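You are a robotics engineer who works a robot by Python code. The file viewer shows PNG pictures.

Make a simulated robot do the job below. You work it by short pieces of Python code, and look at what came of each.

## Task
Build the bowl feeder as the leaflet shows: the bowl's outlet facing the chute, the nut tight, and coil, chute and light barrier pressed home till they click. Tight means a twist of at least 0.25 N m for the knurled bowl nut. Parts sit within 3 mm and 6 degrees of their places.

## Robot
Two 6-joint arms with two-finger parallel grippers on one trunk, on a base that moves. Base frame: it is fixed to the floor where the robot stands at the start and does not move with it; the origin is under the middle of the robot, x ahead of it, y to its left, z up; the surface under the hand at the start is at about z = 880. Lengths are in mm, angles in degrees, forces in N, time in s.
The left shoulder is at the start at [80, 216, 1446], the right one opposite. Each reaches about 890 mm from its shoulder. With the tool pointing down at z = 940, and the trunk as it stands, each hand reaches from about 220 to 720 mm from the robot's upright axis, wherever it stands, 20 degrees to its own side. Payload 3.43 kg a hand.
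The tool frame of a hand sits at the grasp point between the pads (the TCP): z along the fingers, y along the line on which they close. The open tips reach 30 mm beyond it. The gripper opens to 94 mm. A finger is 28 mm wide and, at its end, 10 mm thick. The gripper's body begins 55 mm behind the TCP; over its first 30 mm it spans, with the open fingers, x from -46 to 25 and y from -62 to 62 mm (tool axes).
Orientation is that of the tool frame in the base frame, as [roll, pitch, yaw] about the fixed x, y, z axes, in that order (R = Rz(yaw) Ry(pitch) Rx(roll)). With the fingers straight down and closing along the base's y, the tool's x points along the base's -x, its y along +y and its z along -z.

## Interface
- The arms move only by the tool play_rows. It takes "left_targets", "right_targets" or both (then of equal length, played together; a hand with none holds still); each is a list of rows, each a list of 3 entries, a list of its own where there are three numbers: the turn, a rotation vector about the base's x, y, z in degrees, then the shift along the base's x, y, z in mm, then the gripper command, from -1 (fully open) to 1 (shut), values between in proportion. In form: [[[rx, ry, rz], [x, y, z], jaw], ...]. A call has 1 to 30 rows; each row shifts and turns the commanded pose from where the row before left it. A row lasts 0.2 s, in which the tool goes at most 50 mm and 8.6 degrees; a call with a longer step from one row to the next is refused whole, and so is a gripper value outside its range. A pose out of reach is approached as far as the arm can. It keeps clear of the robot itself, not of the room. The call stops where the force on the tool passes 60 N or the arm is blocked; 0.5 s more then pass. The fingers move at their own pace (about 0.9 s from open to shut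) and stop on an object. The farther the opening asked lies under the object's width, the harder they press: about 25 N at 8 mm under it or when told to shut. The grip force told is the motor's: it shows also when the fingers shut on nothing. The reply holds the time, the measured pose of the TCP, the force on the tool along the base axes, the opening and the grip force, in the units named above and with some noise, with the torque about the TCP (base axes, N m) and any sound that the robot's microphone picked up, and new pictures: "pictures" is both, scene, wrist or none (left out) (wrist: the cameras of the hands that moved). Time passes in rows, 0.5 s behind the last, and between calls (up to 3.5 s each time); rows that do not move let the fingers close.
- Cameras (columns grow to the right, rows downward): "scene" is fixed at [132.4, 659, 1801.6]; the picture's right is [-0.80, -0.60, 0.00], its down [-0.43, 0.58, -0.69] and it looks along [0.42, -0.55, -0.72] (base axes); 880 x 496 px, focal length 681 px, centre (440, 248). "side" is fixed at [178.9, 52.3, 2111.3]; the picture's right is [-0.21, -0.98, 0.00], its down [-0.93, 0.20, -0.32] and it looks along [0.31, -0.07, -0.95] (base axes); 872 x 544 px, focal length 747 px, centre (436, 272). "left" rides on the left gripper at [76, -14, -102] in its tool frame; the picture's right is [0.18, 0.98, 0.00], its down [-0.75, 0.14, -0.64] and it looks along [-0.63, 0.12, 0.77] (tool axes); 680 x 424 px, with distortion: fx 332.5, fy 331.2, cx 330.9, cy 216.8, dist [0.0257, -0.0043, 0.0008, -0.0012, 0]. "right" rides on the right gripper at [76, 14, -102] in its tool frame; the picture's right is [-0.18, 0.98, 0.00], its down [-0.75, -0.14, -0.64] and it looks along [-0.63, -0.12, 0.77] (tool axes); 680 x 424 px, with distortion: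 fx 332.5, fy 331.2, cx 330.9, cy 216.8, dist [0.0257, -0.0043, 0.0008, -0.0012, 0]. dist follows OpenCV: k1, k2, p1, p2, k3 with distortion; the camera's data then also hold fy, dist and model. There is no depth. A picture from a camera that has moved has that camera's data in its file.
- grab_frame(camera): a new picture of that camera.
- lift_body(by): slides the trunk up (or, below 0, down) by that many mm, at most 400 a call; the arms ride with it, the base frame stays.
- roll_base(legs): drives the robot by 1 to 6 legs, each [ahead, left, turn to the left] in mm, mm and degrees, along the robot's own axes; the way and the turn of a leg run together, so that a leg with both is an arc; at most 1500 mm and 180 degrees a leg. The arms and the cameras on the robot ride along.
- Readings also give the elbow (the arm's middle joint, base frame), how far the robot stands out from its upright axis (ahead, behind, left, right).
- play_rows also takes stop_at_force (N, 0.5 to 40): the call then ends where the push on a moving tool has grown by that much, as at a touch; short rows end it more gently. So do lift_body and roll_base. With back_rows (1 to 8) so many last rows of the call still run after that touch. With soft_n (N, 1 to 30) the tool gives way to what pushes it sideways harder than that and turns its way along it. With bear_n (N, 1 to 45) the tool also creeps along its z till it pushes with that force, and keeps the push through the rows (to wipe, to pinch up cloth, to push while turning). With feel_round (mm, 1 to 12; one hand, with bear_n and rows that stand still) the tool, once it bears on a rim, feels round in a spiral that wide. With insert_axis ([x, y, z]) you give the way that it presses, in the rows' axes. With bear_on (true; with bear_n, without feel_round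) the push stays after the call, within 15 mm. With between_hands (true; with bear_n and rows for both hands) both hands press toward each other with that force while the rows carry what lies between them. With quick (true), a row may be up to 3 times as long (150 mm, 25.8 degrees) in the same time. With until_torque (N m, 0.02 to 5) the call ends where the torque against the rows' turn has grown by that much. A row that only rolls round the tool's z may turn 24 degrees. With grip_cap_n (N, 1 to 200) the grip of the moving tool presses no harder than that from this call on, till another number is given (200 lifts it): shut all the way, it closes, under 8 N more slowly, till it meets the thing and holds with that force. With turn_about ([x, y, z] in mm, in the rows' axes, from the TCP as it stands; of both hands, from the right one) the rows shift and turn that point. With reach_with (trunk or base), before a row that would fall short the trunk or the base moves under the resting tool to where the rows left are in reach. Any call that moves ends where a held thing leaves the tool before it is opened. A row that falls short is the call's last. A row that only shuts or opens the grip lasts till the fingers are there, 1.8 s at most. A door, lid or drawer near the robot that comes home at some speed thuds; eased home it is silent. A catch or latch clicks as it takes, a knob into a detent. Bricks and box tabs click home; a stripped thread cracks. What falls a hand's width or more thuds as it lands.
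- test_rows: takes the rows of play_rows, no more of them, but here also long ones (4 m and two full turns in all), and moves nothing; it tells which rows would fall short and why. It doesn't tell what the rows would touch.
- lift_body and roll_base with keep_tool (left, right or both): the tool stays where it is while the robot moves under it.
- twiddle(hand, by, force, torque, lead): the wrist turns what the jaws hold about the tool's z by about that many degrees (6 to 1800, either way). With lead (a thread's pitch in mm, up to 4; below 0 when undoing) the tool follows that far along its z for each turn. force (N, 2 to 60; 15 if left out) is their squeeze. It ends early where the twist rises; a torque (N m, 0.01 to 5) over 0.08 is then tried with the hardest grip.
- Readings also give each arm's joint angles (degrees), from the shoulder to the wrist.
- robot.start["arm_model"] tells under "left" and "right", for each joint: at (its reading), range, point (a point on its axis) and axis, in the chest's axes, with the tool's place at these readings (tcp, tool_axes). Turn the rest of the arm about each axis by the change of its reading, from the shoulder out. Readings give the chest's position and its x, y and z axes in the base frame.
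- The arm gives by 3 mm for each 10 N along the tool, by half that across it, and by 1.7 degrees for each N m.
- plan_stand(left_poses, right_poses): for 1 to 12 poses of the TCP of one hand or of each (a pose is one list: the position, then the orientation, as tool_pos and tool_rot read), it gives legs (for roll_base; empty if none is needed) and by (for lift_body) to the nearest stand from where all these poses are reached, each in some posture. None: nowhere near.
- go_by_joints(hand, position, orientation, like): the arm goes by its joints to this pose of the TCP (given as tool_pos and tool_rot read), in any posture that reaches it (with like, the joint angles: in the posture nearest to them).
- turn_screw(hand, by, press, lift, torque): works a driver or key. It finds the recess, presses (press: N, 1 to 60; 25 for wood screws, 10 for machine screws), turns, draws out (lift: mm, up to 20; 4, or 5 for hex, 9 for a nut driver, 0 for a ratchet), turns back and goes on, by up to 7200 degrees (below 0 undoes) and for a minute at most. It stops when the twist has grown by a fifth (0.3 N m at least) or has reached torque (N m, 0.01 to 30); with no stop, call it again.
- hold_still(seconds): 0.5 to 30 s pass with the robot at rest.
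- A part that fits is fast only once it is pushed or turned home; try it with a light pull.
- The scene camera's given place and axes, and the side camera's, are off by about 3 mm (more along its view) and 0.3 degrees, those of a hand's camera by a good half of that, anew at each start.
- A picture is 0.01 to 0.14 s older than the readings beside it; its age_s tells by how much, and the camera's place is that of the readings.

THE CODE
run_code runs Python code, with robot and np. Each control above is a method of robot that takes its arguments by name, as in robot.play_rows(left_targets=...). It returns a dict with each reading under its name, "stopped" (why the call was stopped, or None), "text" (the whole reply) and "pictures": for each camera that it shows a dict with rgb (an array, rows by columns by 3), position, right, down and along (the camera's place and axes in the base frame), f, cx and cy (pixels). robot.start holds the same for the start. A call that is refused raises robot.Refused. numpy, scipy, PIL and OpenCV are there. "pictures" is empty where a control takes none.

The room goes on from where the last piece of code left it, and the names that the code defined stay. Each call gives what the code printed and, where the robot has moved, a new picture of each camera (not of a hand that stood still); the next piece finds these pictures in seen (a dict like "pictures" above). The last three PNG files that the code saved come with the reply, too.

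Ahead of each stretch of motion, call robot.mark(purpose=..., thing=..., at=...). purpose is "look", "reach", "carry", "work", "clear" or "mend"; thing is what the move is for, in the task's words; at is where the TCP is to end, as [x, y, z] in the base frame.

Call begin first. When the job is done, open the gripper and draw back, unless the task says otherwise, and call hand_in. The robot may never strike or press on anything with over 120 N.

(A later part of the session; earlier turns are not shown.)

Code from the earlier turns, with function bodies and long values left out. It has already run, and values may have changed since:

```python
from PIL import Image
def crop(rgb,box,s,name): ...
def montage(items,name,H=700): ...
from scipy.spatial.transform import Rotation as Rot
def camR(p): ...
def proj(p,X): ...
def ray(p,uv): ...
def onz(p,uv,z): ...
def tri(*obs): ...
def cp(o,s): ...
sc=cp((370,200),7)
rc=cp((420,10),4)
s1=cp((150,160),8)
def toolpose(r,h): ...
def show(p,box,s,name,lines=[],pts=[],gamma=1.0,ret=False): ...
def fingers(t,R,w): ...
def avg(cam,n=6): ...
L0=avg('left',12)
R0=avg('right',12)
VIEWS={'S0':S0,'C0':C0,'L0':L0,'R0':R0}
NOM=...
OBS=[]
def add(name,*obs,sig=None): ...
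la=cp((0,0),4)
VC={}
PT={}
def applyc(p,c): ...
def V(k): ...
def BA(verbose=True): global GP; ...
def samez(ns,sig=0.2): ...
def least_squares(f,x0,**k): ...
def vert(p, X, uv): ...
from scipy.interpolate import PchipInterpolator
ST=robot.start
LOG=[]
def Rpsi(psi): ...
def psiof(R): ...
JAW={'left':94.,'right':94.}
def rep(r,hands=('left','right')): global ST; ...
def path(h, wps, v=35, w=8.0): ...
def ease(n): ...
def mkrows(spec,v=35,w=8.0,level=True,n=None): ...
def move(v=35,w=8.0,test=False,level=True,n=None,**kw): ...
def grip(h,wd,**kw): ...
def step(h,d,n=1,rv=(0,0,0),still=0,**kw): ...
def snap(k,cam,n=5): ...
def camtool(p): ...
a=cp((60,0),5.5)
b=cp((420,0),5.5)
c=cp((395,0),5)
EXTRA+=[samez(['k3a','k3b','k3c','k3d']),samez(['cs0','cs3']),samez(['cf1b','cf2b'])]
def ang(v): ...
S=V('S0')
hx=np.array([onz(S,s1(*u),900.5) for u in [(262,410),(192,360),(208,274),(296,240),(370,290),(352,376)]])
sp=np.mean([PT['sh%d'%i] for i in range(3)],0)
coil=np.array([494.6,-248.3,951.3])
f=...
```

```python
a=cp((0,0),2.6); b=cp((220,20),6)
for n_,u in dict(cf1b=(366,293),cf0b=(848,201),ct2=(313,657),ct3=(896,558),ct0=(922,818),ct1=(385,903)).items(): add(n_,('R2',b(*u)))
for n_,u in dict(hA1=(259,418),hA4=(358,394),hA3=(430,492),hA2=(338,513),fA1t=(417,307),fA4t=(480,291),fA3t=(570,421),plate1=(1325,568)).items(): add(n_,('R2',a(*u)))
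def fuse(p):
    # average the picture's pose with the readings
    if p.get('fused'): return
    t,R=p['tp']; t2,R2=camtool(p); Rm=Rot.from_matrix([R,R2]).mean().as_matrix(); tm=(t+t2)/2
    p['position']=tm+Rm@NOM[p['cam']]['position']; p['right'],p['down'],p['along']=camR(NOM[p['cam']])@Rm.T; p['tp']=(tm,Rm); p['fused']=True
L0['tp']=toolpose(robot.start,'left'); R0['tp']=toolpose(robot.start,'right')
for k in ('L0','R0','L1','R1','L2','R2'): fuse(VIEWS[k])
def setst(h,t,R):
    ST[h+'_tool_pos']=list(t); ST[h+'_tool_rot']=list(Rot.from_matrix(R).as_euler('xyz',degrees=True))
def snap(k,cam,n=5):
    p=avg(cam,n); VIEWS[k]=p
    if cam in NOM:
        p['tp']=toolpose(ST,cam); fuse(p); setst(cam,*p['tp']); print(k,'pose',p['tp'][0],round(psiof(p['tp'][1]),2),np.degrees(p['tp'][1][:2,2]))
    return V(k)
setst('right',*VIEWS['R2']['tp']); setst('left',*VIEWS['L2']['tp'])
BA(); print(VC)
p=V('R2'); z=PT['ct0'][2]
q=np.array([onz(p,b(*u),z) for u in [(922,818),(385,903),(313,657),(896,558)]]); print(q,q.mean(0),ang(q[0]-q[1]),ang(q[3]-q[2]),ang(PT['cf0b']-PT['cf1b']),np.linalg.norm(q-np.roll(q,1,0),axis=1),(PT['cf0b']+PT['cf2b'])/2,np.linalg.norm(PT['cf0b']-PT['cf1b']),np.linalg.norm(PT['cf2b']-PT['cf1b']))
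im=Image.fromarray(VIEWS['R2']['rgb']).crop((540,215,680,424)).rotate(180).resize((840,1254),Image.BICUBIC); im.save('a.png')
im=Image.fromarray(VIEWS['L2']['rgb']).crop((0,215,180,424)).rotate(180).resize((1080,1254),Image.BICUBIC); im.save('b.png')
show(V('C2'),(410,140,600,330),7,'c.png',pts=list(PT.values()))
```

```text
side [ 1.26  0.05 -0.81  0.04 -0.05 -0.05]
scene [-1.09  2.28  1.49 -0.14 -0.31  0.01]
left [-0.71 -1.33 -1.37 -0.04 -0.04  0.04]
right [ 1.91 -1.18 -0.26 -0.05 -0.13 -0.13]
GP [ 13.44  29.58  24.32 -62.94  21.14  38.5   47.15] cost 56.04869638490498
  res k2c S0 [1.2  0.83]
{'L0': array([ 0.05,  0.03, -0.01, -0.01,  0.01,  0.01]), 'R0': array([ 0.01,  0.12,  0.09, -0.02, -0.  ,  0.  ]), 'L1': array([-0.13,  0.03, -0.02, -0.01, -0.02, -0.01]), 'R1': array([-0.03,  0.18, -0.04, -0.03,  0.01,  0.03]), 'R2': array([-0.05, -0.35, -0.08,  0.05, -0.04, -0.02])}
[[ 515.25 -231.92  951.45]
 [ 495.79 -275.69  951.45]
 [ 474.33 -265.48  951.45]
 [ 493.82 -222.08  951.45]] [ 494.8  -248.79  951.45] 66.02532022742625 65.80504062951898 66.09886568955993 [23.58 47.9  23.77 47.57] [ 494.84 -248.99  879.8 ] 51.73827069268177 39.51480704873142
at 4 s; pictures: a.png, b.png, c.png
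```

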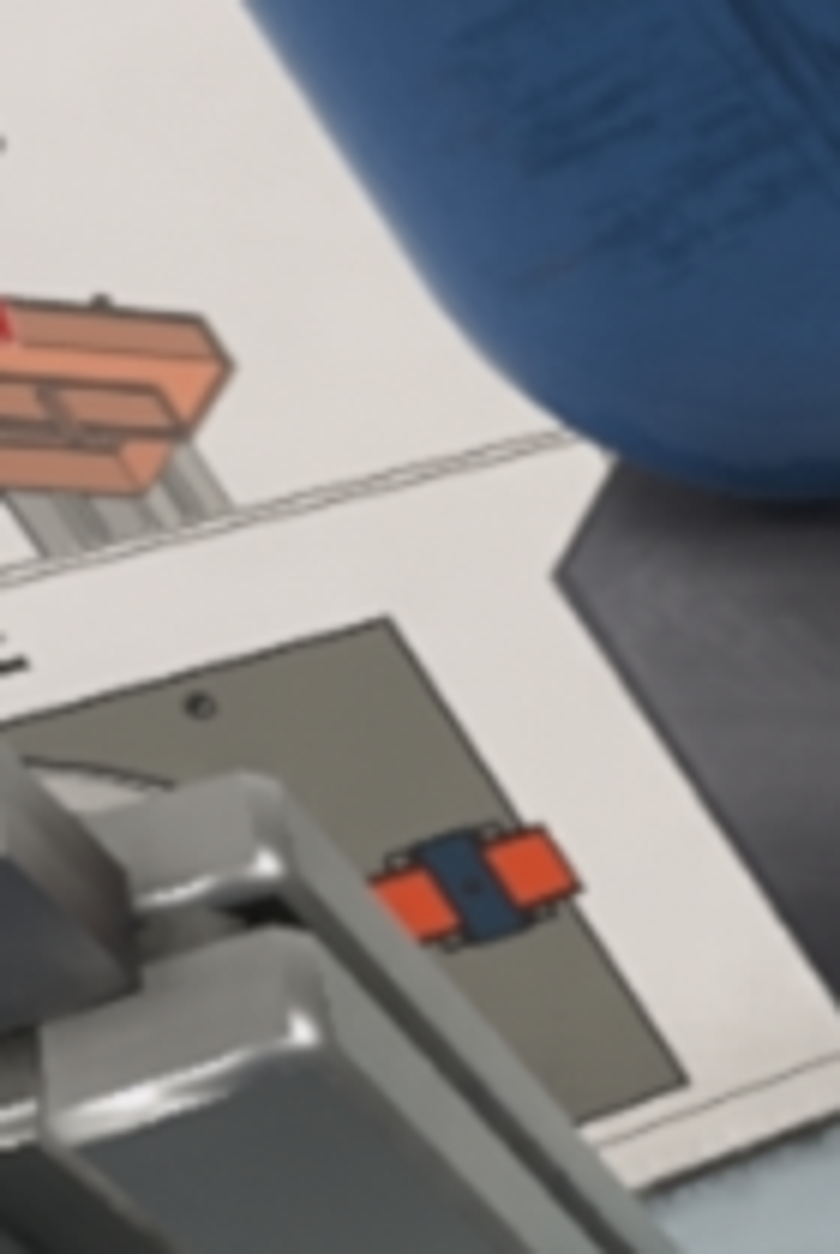

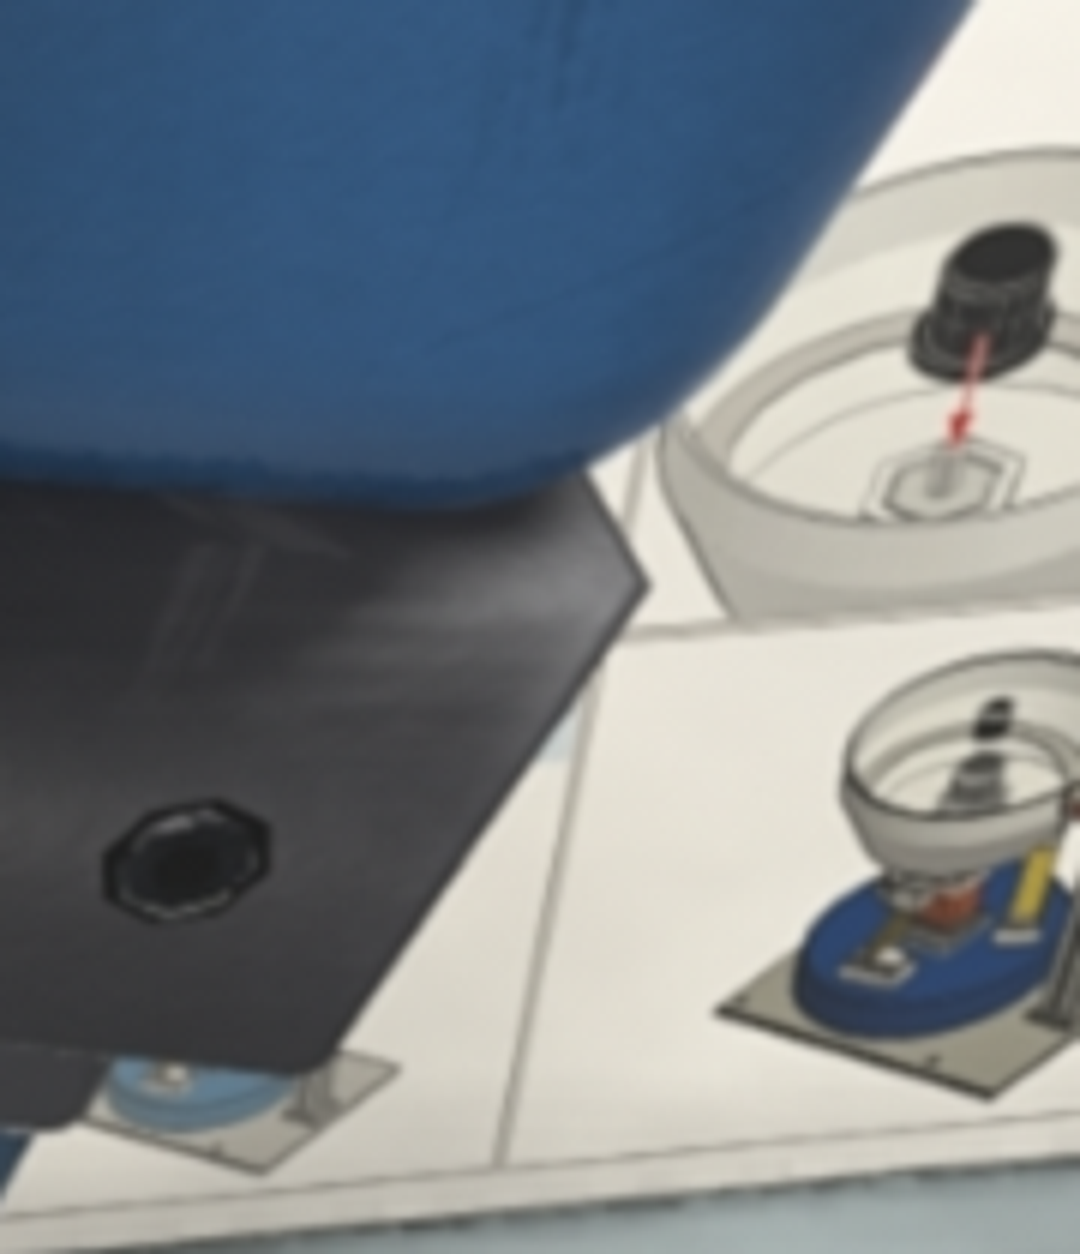

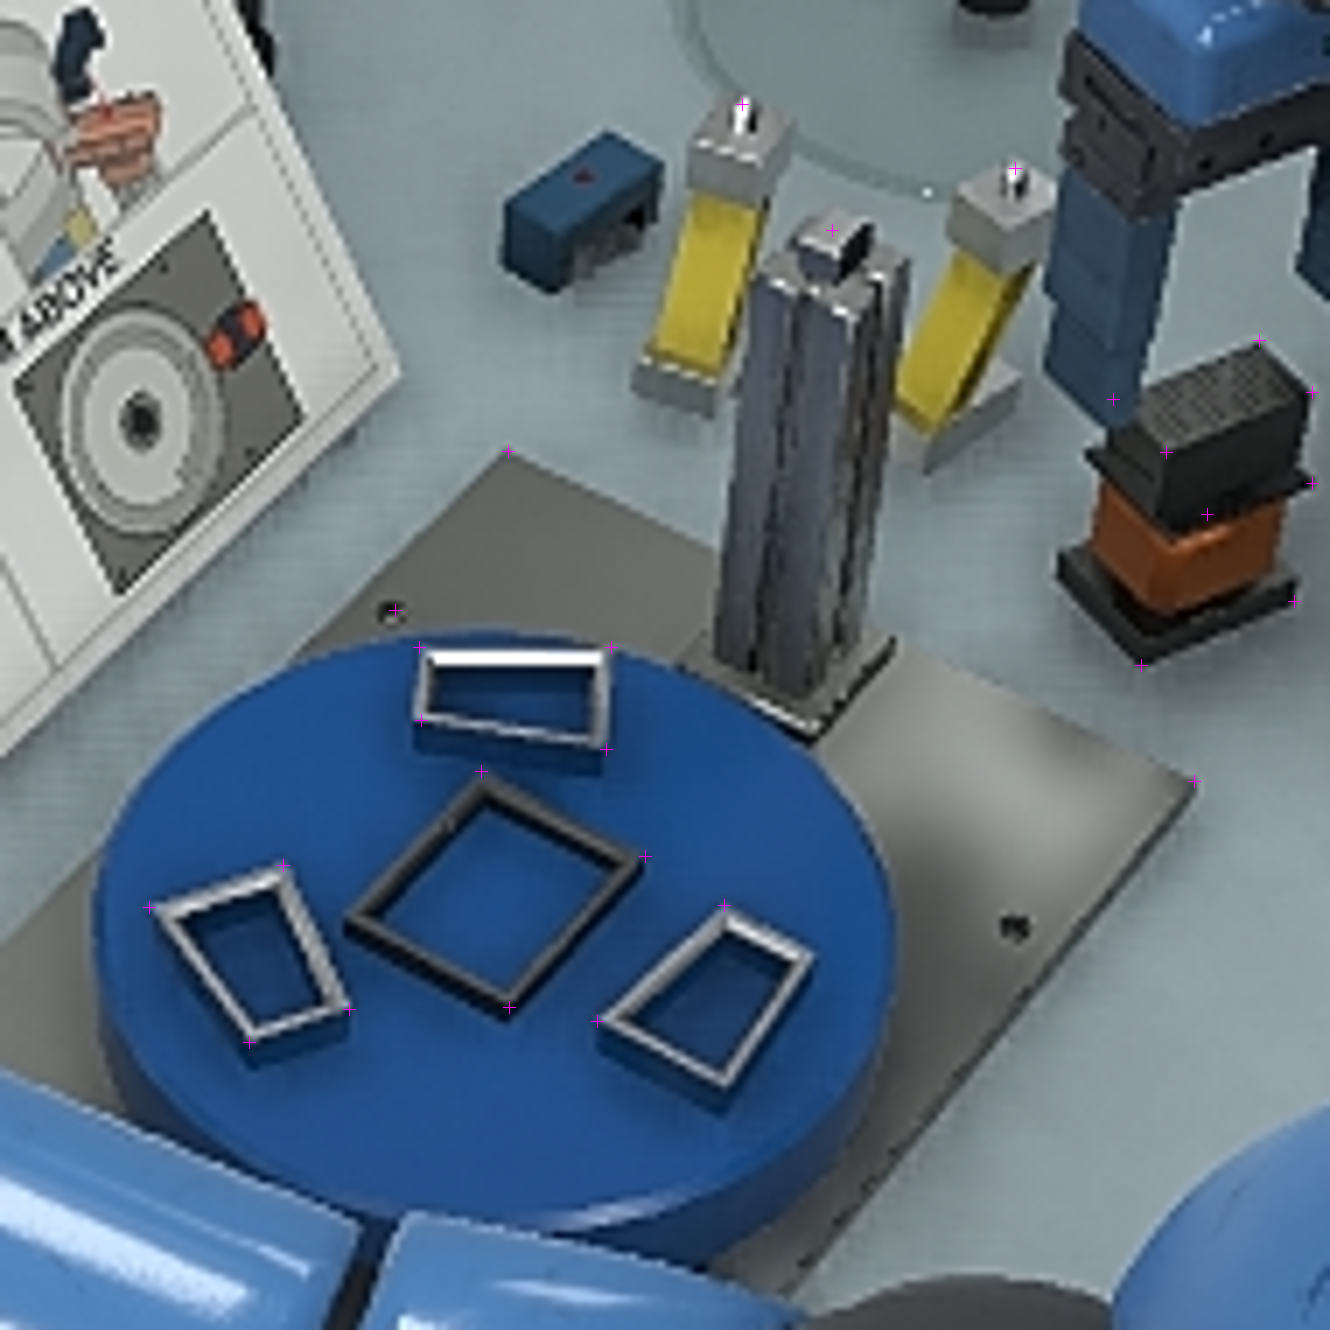

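```python
robot.mark(purpose='reach',thing='coil',at=[494.8,-248.9,958])
move(right=[((494.8,-248.9,958),156.0,66)],v=15)
grip('right',0)
p=snap('R3','right')
def rect(c,yaw,lx,ly,z):
    a=np.radians(yaw); ex=np.array([np.cos(a),np.sin(a)]); ey=np.array([-ex[1],ex[0]])
    return [np.r_[np.array(c[:2])+sx*lx/2*ex+sy*ly/2*ey,z] for sx,sy in [(1,1),(1,-1),(-1,-1),(-1,1),(1,1)]]
def coilm(c,yaw,z): return [rect(c,yaw,40,52,z),rect(c,yaw,40,52,z+10),rect(c,yaw,24,48,z+71.6)]
show(p,(180,30,500,290),4.5,'a.png',coilm((494.8,-248.9),156,880),gamma=0.6)
```

```text
t 5.3 stopped None {"right joints allow a turn about the tool's z of": [150.0, -190.0]} chest [0.8, 0.1, 1503.2]
  right [ 493.1 -250.9  958.3] psi 156.2 tilt [0.08 0.18] F [-1.1, 0.2, 0.0] T [-0.02, 0.0, 0.03] w 65.4 g 0.0 q [4.9, 9.2, 0.0, 89.3, 0.0, -98.5, 18.9]
t 6.3 stopped None {'left_mean force': [-0.12, -0.11, -0.1], 'right_mean force': [0.55, 0.93, 0.55], "right joints allow a turn about the tool's z of": [150.0, -190.0]} chest [0.1, 1.2, 1503.8]
  right [ 493.  -251.4  958.4] psi 156.2 tilt [0.13 0.05] F [2.5, 1.8, 0.4] T [0.01, 0.02, -0.01] w 48.0 g 25.1 q [4.9, 9.2, 0.0, 89.6, 0.0, -98.6, 18.9]
R3 pose [ 493.94 -251.05  958.61] 156.24 [0.12 0.02]
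at 6 s; pictures: scene, right, side, a.png
```

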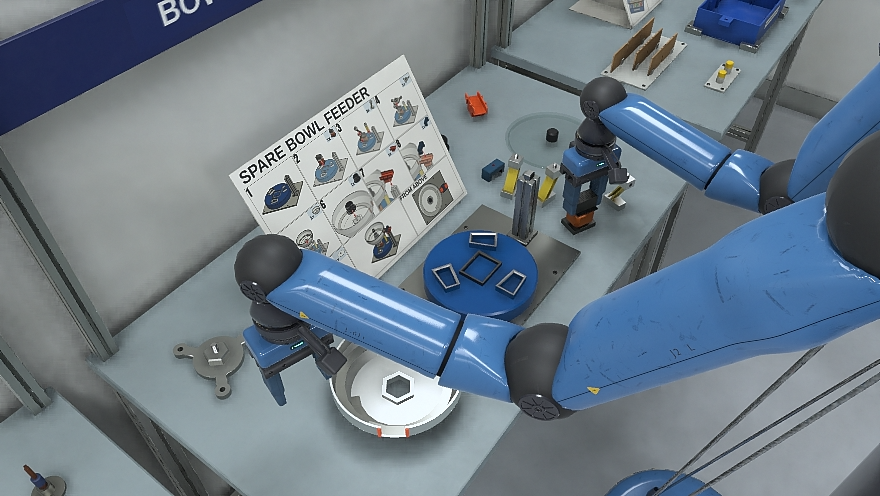

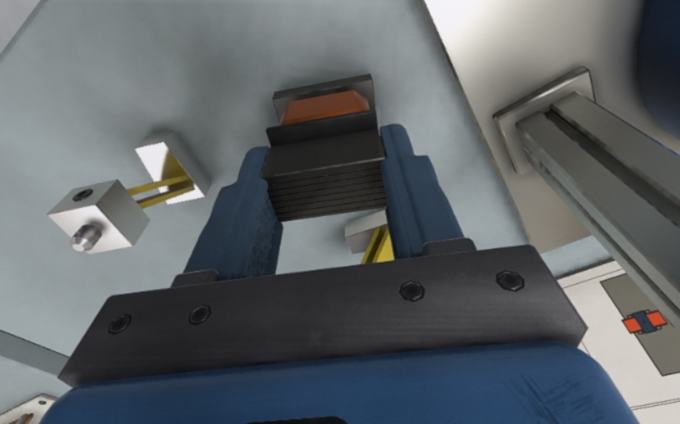

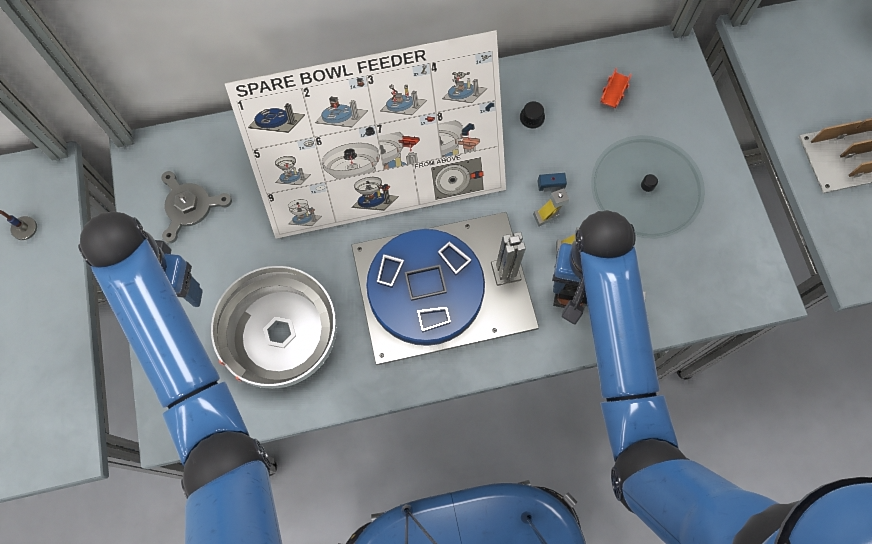

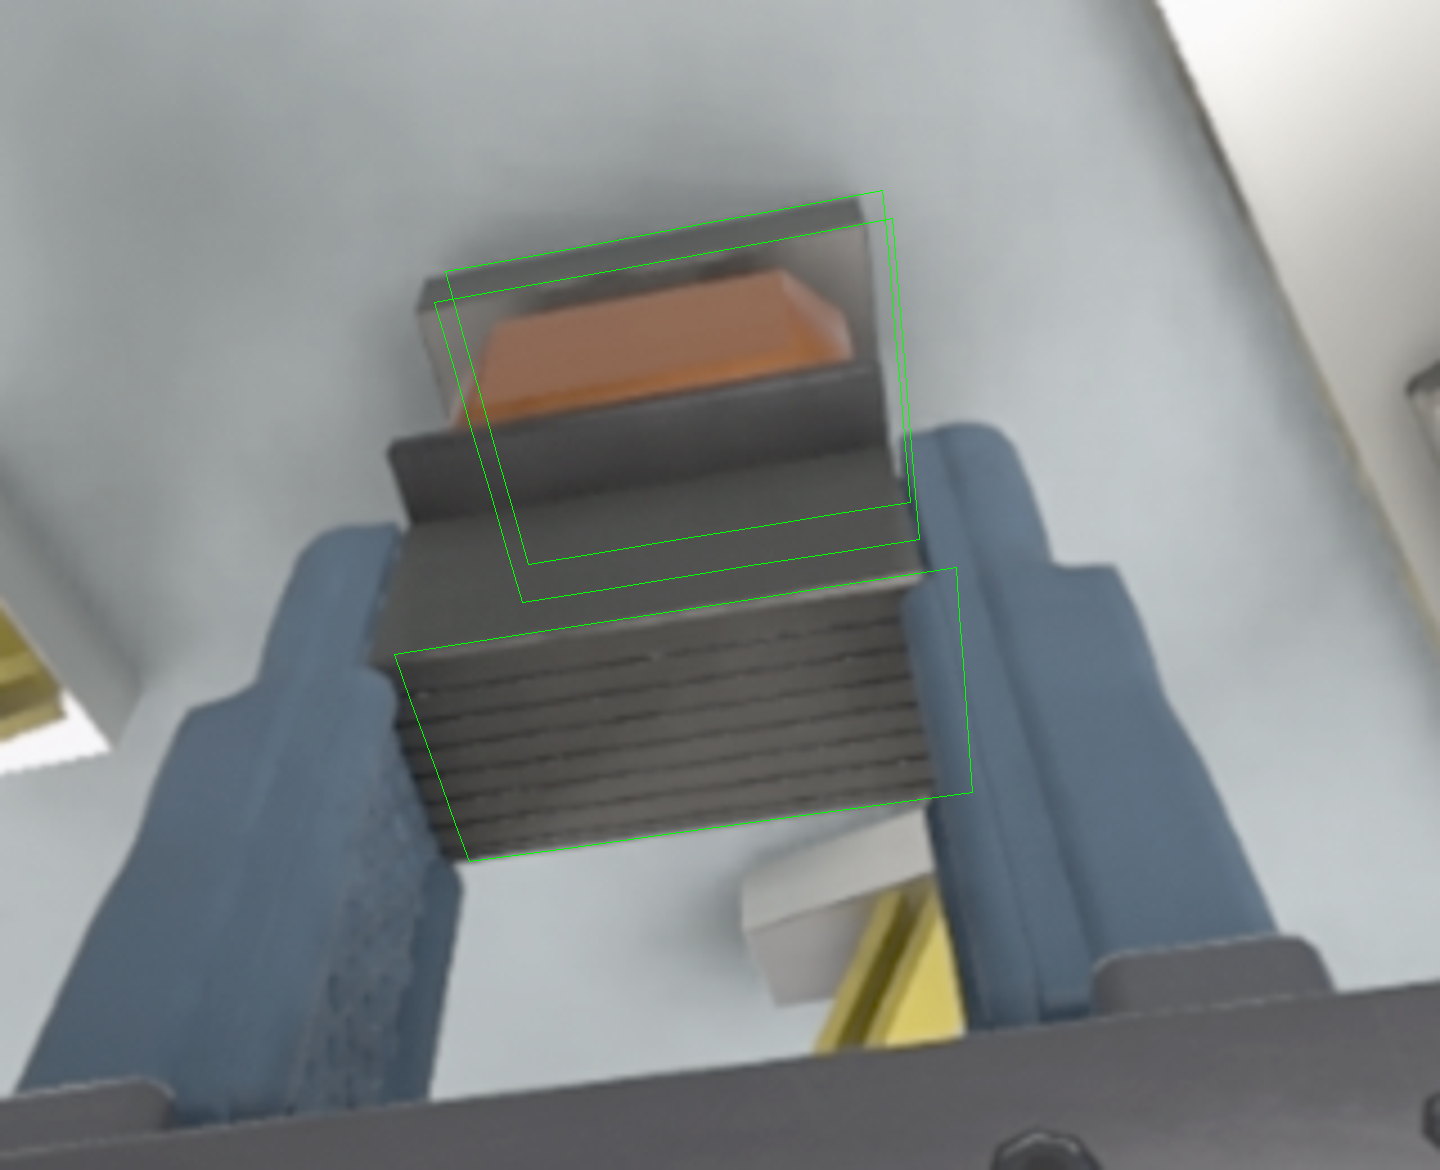

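```python
CMD={'right':[np.array([493.4,-251.0,958.2]),Rpsi(156.1)],'left':[np.array([585.,374.6,1040.6]),Rpsi(163.05)]}
def path(h,wps,v=35,w=8.0):
    t,R=CMD[h]; p0=psiof(R); p0+=360*round((wps[0][1]-p0)/360) if abs(wps[0][1]-p0)>270 else 0
    A=[np.r_[t,p0,JAW[h]]]
    for q in wps: A.append(np.r_[q[0],q[1],q[2] if len(q)>2 else A[-1][4]])
    A=np.array(A,float); d=np.maximum(np.maximum(np.linalg.norm(np.diff(A[:,:3],axis=0),axis=1)/v,abs(np.diff(A[:,3]))/w),1e-3)
    s=np.r_[0,np.cumsum(d)]; return PchipInterpolator(s/s[-1],A),s[-1]+1.5,R
def ease(n):
    w=np.ones(n)
    for i,x in enumerate([.35,.75][:n//3]): w[i]=x
    for i,x in enumerate([.12,.4,.75][:n//2]): w[-1-i]=x
    return np.r_[0,np.cumsum(w)]/w.sum()
def play(**kw):
    r=robot.play_rows(**kw)
    for h in('left','right'):
        if h+'_targets' in kw:
            if r['stopped'] or any(k in kw for k in('bear_n','soft_n')): CMD[h]=list(toolpose(r,h))
            else:
                for rv,dp,j in kw[h+'_targets']:
                    CMD[h]=[CMD[h][0]+dp,Rot.from_rotvec(rv,degrees=True).as_matrix()@CMD[h][1]]
            JAW[h]=47*(1-kw[h+'_targets'][-1][2])
    return r
def rep(r,hands=('left','right')):
    global ST; ST=r; LOG.append(r)
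    print('t',r['time'],'stopped',r['stopped'],{k:v for k,v in r.items() if k not in robot.start and 'allow' not in k},'chest',r.get('chest position'))
    for h in hands:
        t,R=toolpose(r,h); print(' ',h,t,'psi %.1f'%psiof(R),'tilt',np.degrees(R[:2,2]),'dev',t-CMD[h][0],'F',r[h+'_contact_force'],'T',r[h+'_torque'],'w',r[h+'_width'],'g',r[h+'_grasp_force'])
    return r
def move(v=35,w=8.0,test=False,level=True,n=None,**kw):
    spec={h:kw.pop(h) for h in ('left','right') if h in kw}
    rows=mkrows(spec,v,w,level,n); n=len(next(iter(rows.values())))
    if test:
        print(n,robot.test_rows(**{k:r[:30] for k,r in rows.items()})['text']); return
    for i in range(0,n,30):
        r=play(**{k:x[i:i+30] for k,x in rows.items()},**kw)
        if r['stopped']: break
    return rep(r,spec)
def grip(h,wd,**kw): return rep(play(**{h+'_targets':[[[0,0,0],[0,0,0],1-wd/47]]},**kw),[h])
def step(h,d,n=1,rv=(0,0,0),still=0,**kw):
    j=1-JAW[h]/47
    return rep(play(**{h+'_targets':[[(np.array(rv)/max(n,1)).tolist(),(np.array(d)/max(n,1)).tolist(),j]]*n+[[[0,0,0],[0,0,0],j]]*still},**kw),[h])
FC=(PT['cs1']+PT['cs3'])/2; print(FC)
robot.mark(purpose='carry',thing='coil',at=[FC[0],FC[1],996])
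move(right=[((492,-246,995),157),((492,-170,1024),168),((515,-70,1024),178),((FC[0]-0.3,FC[1],1010),181)],v=30)
p=snap('R4','right')
show(p,(100,0,580,290),3.3,'a.png',[rect(FC,1,41,53,924)],pts=list(PT.values()),gamma=0.7)
```

```text
[558.92 -10.34 925.26]
t 9.8 stopped None {} chest [1.9, 0.7, 1503.3]
  right [ 558.   -10.7 1010.1] psi 181.1 tilt [-0.2 -0. ] dev [-0.62 -0.36  0.1 ] F [0.2, 0.9, -6.7] T [0.03, -0.01, 0.0] w 48.0 g 25.1
R4 pose [ 558.41   -9.67 1010.02] 181.06 [-0.16 -0.  ]
at 10 s; pictures: scene, right, side, a.png
```

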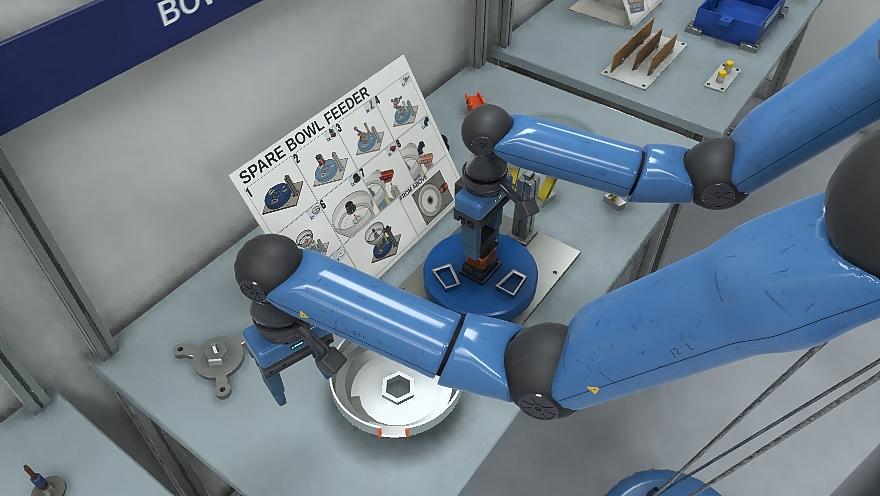

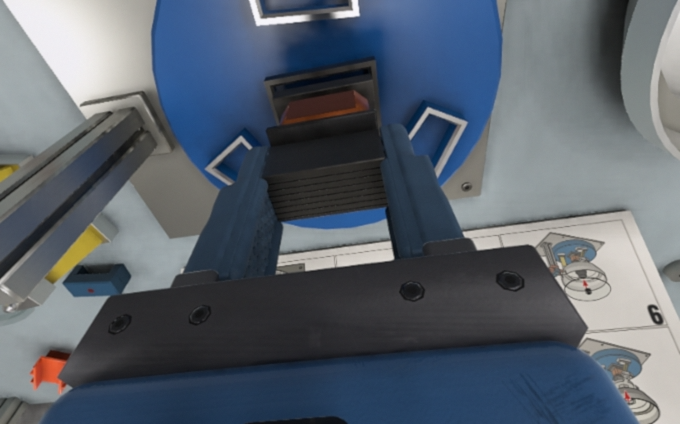

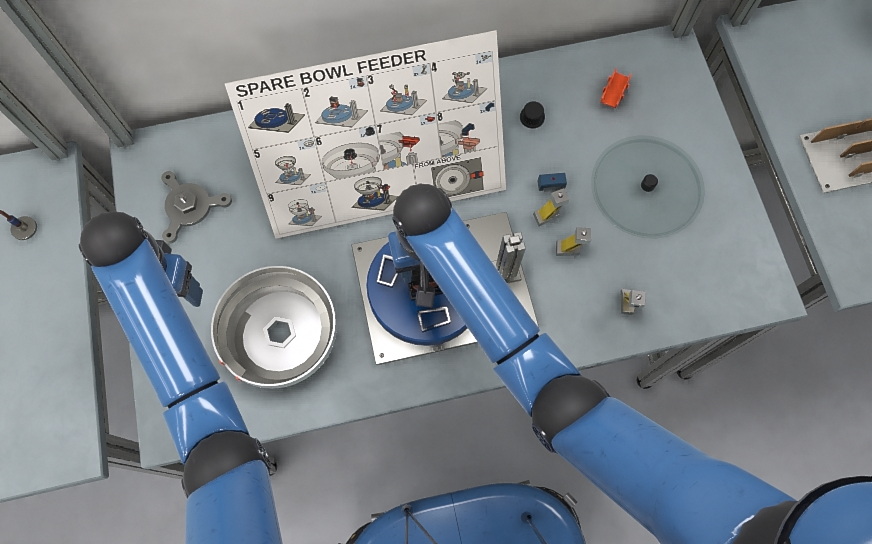

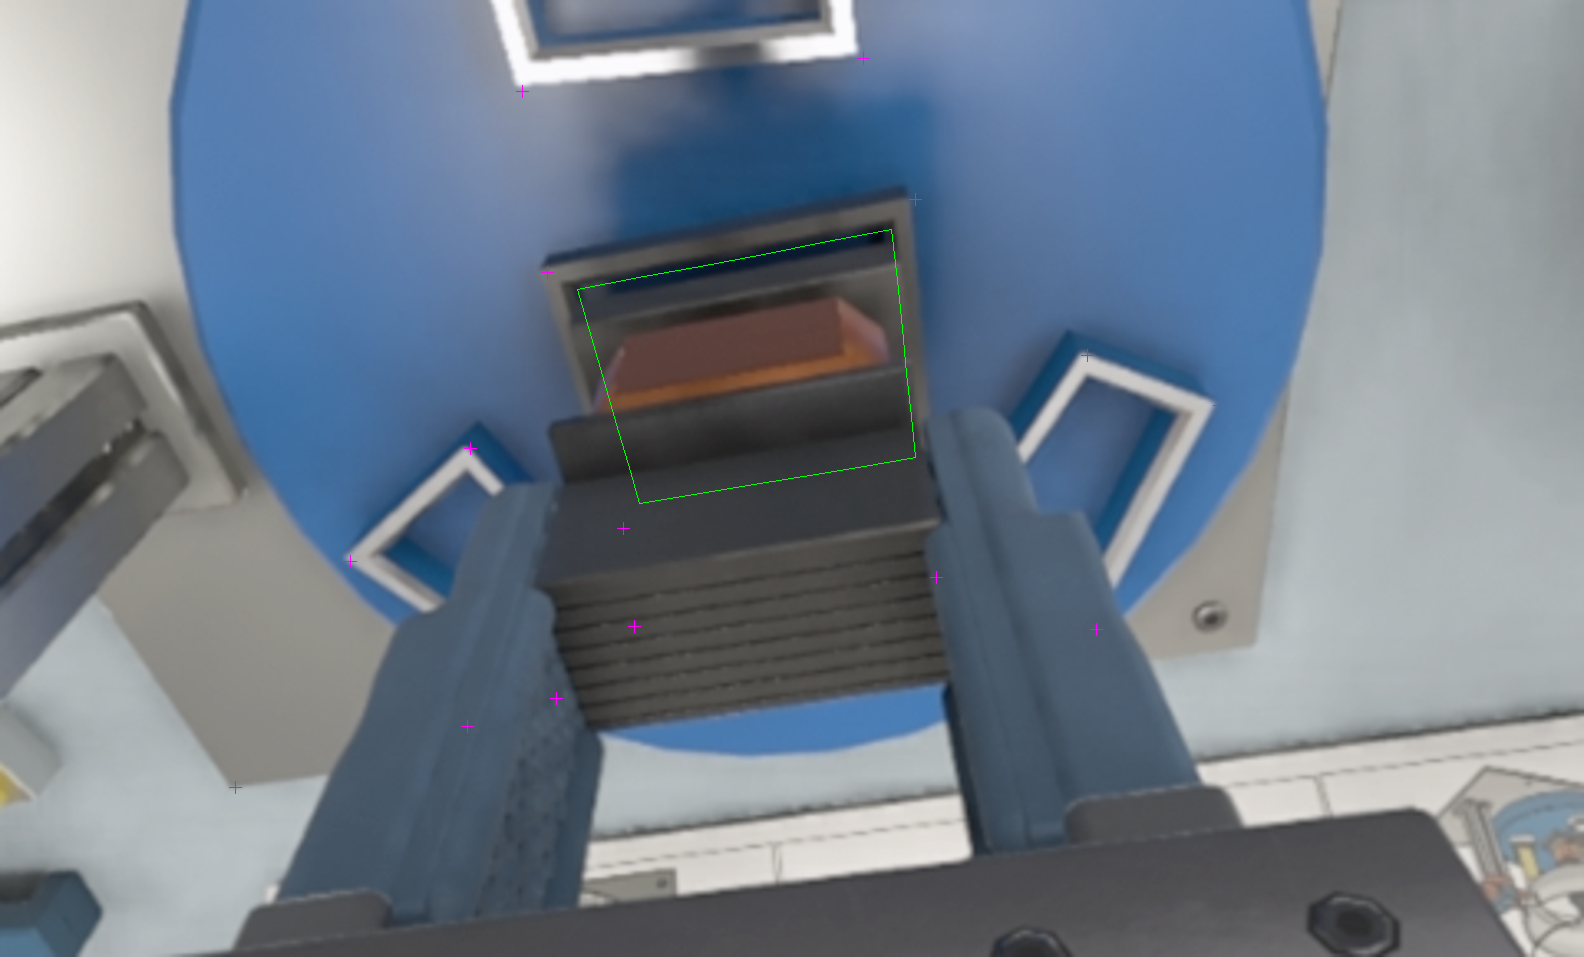

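```python
a=cp((100,0),3.3); b=cp((180,30),4.5); p=V('R4')
f0,f1=onz(p,b(430,277),931.6),onz(p,b(859,196),931.6); s0,s1_=onz(p,a(542,269),925.3),onz(p,a(910,197),925.3)
print((f0+f1)/2+[20,0,0],ang(f1-f0),(s0+s1_)/2+[24.6,0,0],ang(s1_-s0),np.linalg.norm(f1-f0),np.linalg.norm(s1_-s0))
for n_,u in dict(cs0=(542,269),cs3=(910,197),k1a=(517,86),k1b=(859,52),k2a=(344,557),k2b=(467,445),k3b=(1084,351),k3c=(1214,403),plate1=(233,787)).items(): add(n_,('R4',a(*u)))
BA(); print((PT['cs1']+PT['cs3'])/2,VC['R4'])
show(V('R4'),(0,240,160,410),7,'a.png',gamma=0.8)
im=Image.fromarray(VIEWS['R4']['rgb']).crop((520,215,680,424)).rotate(180).resize((960,1254),Image.BICUBIC); im.save('b.png')
```

```text
[558.14 -10.11 931.6 ] 90.97331125514383 [558.37 -11.36 925.3 ] 91.09457906982448 51.21137058845518 60.70202288901095
side [ 1.57  0.12  0.25  0.03 -0.05 -0.07]
scene [-0.61  2.18  2.77 -0.14 -0.31 -0.01]
left [-0.66 -1.27 -1.39  0.01 -0.07  0.05]
right [ 1.88 -1.19 -0.25 -0.06 -0.1  -0.14]
GP [ 13.45  29.62  24.31 -62.94  21.13  38.5   47.16] cost 59.801824614415466
  res k2c S0 [1.22 0.85]
  res k2c L0 [0.99 1.13]
[558.85 -10.74 924.89] [ 0.25  0.21  0.11 -0.03  0.04  0.01]
at 10 s; pictures: a.png, b.png
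```

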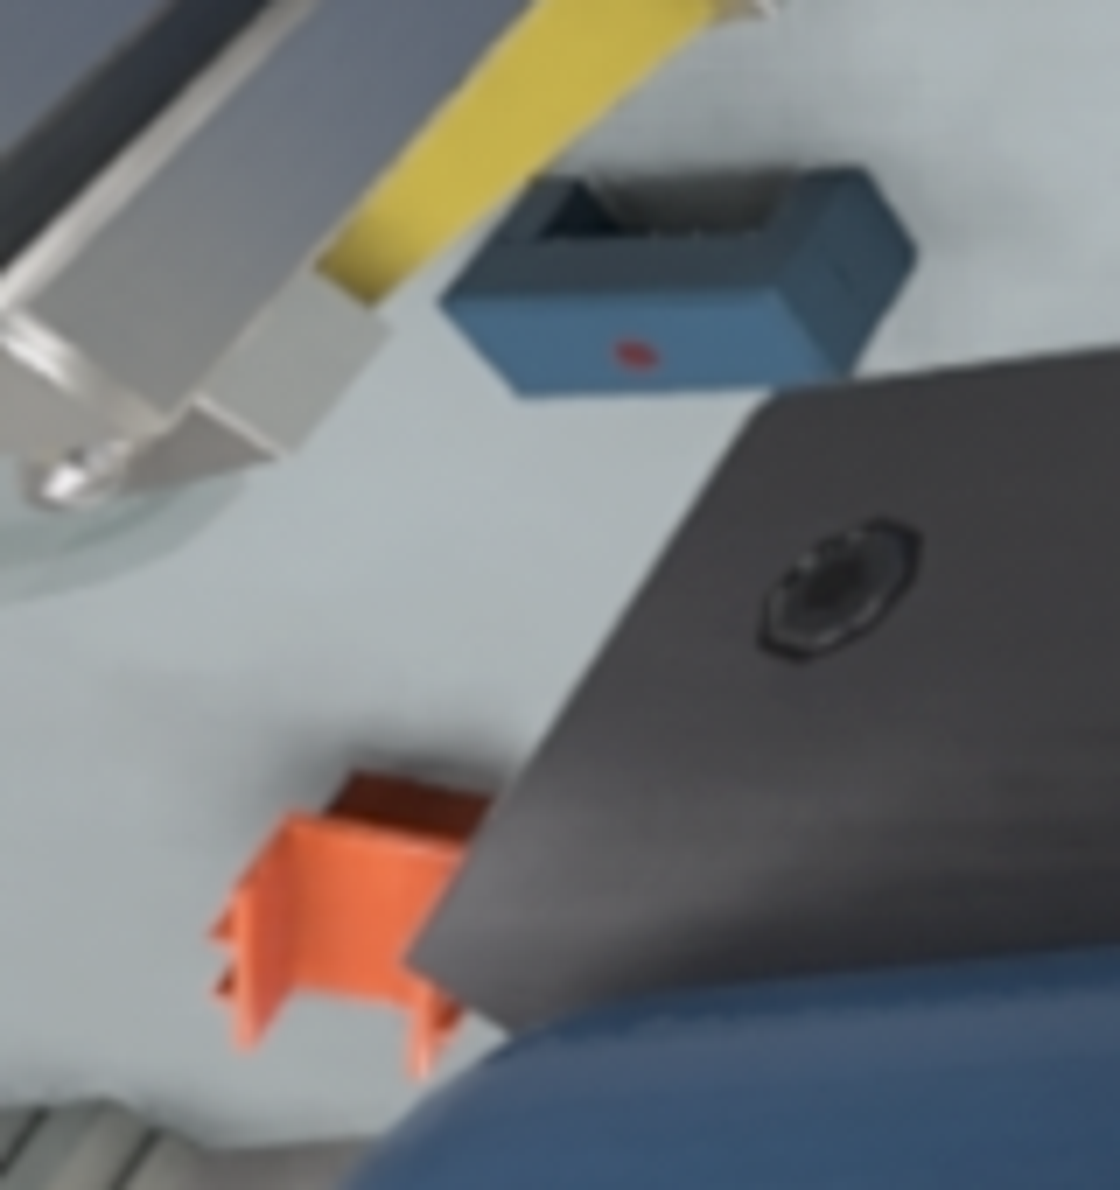

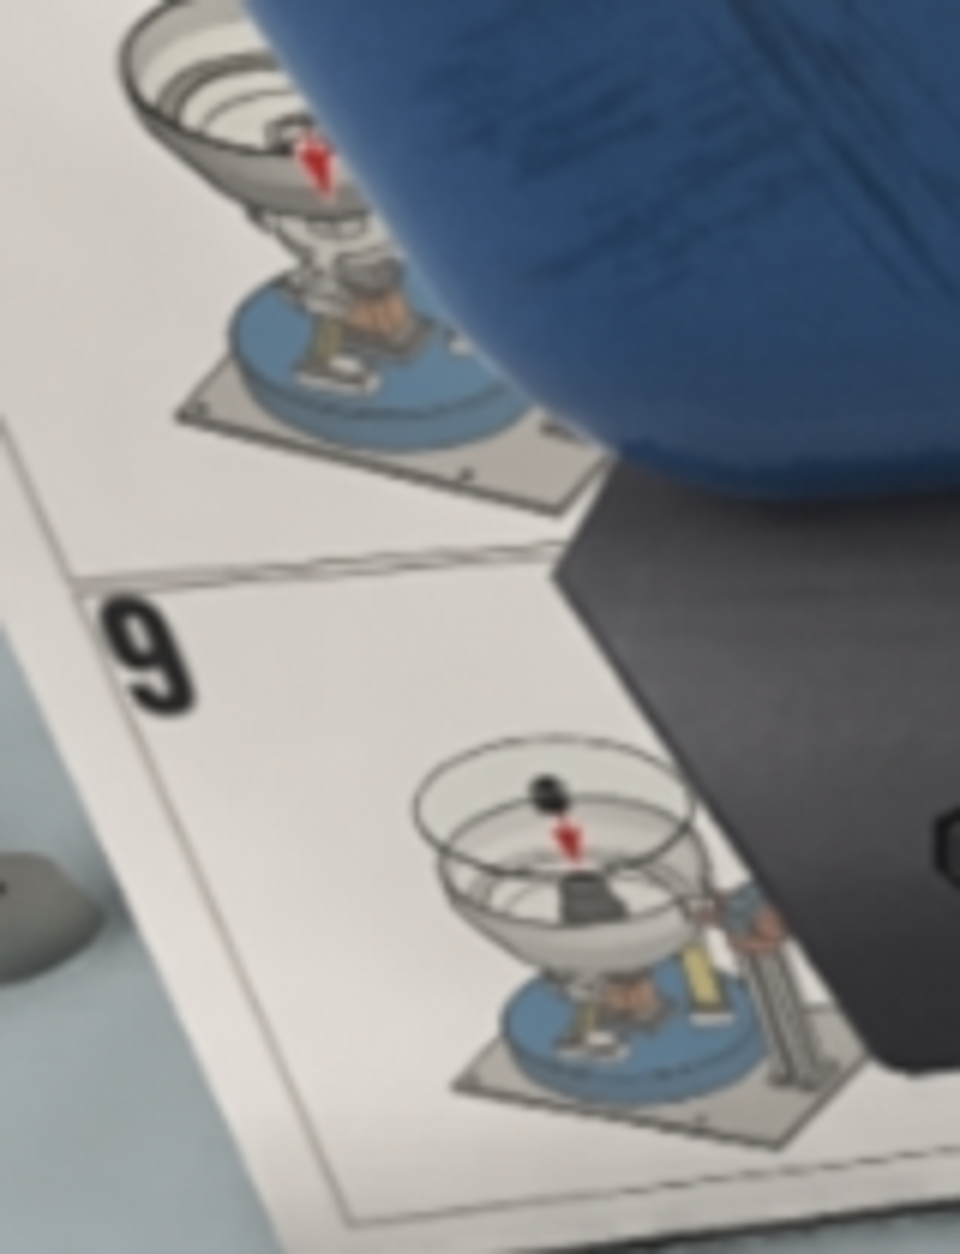

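```python
def rows_(h,ds,jaw=None):
    j=1-JAW[h]/47 if jaw is None else jaw
    return {h+'_targets':[[[0,0,float(d[3]) if len(d)>3 else 0],[float(x) for x in d[:3]],j] for d in ds]}
robot.mark(purpose='work',thing='coil',at=[558.8,-11.1,996])
r=rep(play(**rows_('right',[(0.2,-0.8,-2.5),(0,0,-3),(0,0,-2.5)]+[(0,0,-2)]*8),stop_at_force=24),['right']); print(r['text'][:300])
```

```text
t 12.8 stopped stopped in row 11 (right hand): the force on the tool changed by as much as was asked; the commanded pose now lies on the row's line, as far along as the tool got {'heard': 'snap', 'stopped in row 11 (right hand)': "the force on the tool changed by as much as was asked; the commanded pose now lies on the row's line, as far along as the tool got"} chest [-0.5, 0.4, 1504.4]
  right [558.1  -9.6 999.9] psi 181.1 tilt [-0.2 -0. ] dev [0. 0. 0.] F [-1.9, 0.5, -3.2] T [0.0, -0.07, 0.01] w 48.0 g 24.8
time: 12.8
left_tool_pos: [584.8, 374.9, 1042.1]
left_tool_rot: [-179.8, 0.0, 163.2]
left_contact_force: [-0.2, -0.5, 0.2]
left_torque: [-0.02, 0.0, 0.01]
left_width: 58.0
left_grasp_force: 0.1
left_joint angles: [17.5, 29.9, 0.0, 73.8, 0.3, -103.8, -34.2]
left_elbow: [283.0, 277.5, 1206.2]
right_to
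at 13 s; pictures: scene, right, side
```

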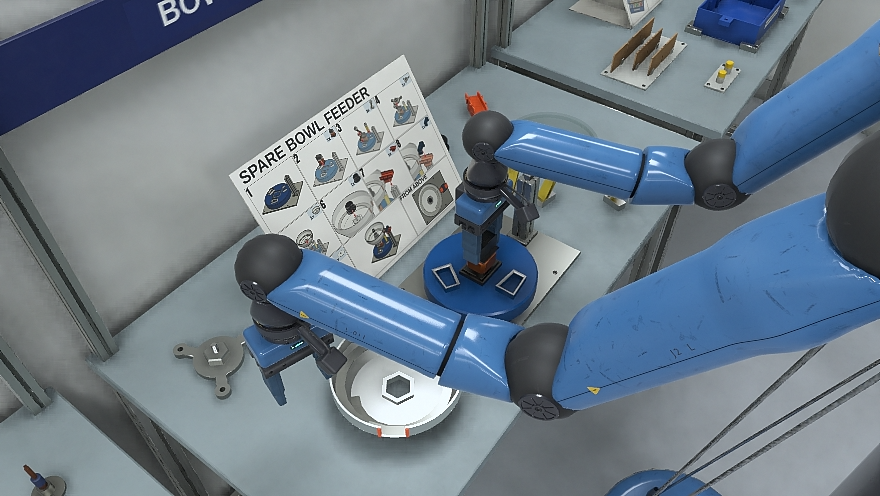

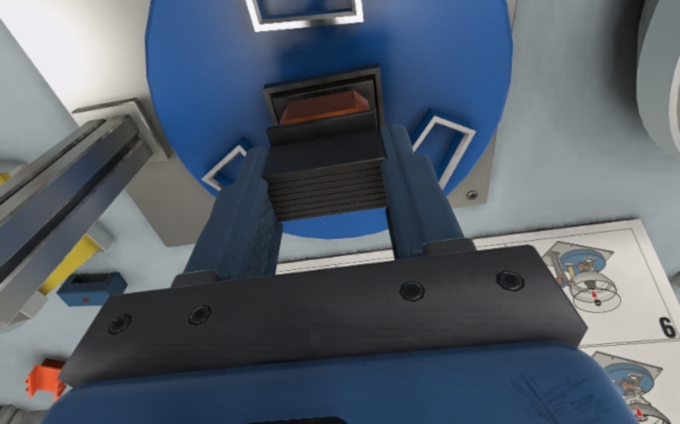

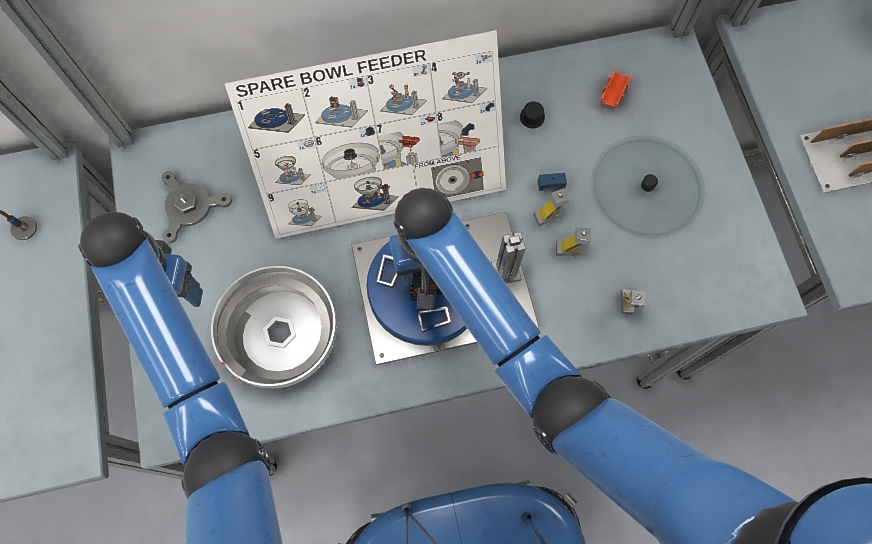

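```python
print(r['text'][300:])
p=snap('R5','right'); FC=(PT['cs1']+PT['cs3'])/2
show(p,(200,0,500,250),5,'a.png',coilm(FC,1,918)[1:],pts=list(PT.values()),gamma=0.55)
q=snap('C5','scene'); show(q,(440,215,530,305),12,'b.png',coilm(FC,1,918)[1:],pts=list(PT.values()),gamma=0.55)
```

```text
ol_pos: [558.1, -9.6, 999.9]
right_tool_rot: [-180.0, -0.2, -178.9]
right_contact_force: [-1.9, 0.5, -3.2]
right_torque: [0.0, -0.07, 0.01]
right_width: 48.0
right_grasp_force: 24.8
right_joint angles: [-23.2, 27.7, 0.0, 69.6, 0.1, -97.4, 22.1]
right_elbow: [264.9, -135.5, 1201.8]
right joints allow a turn about the tool's z of: [150.0, -190.0]
trunk travel left (down, up): [-835.0, 5.0]
robot x, y, heading: [3.6, -2.6, 0.1]
stands out: [633.0, 332.0, 428.0, 307.0]
chest position: [-0.5, 0.4, 1504.4]
chest axes: [[1.0, 0.0, 0.0005], [0.0, 1.0, 0.0], [-0.0005, 0.0, 1.0]]
heard: snap
stopped in row 11 (right hand): the force on the tool changed by as much as was asked; the commanded pose now lies on the row's line, as far along as the tool got
R5 pose [558.63  -9.72 999.47] 181.08 [-0.12  0.01]
at 13 s; pictures: a.png, b.png
```

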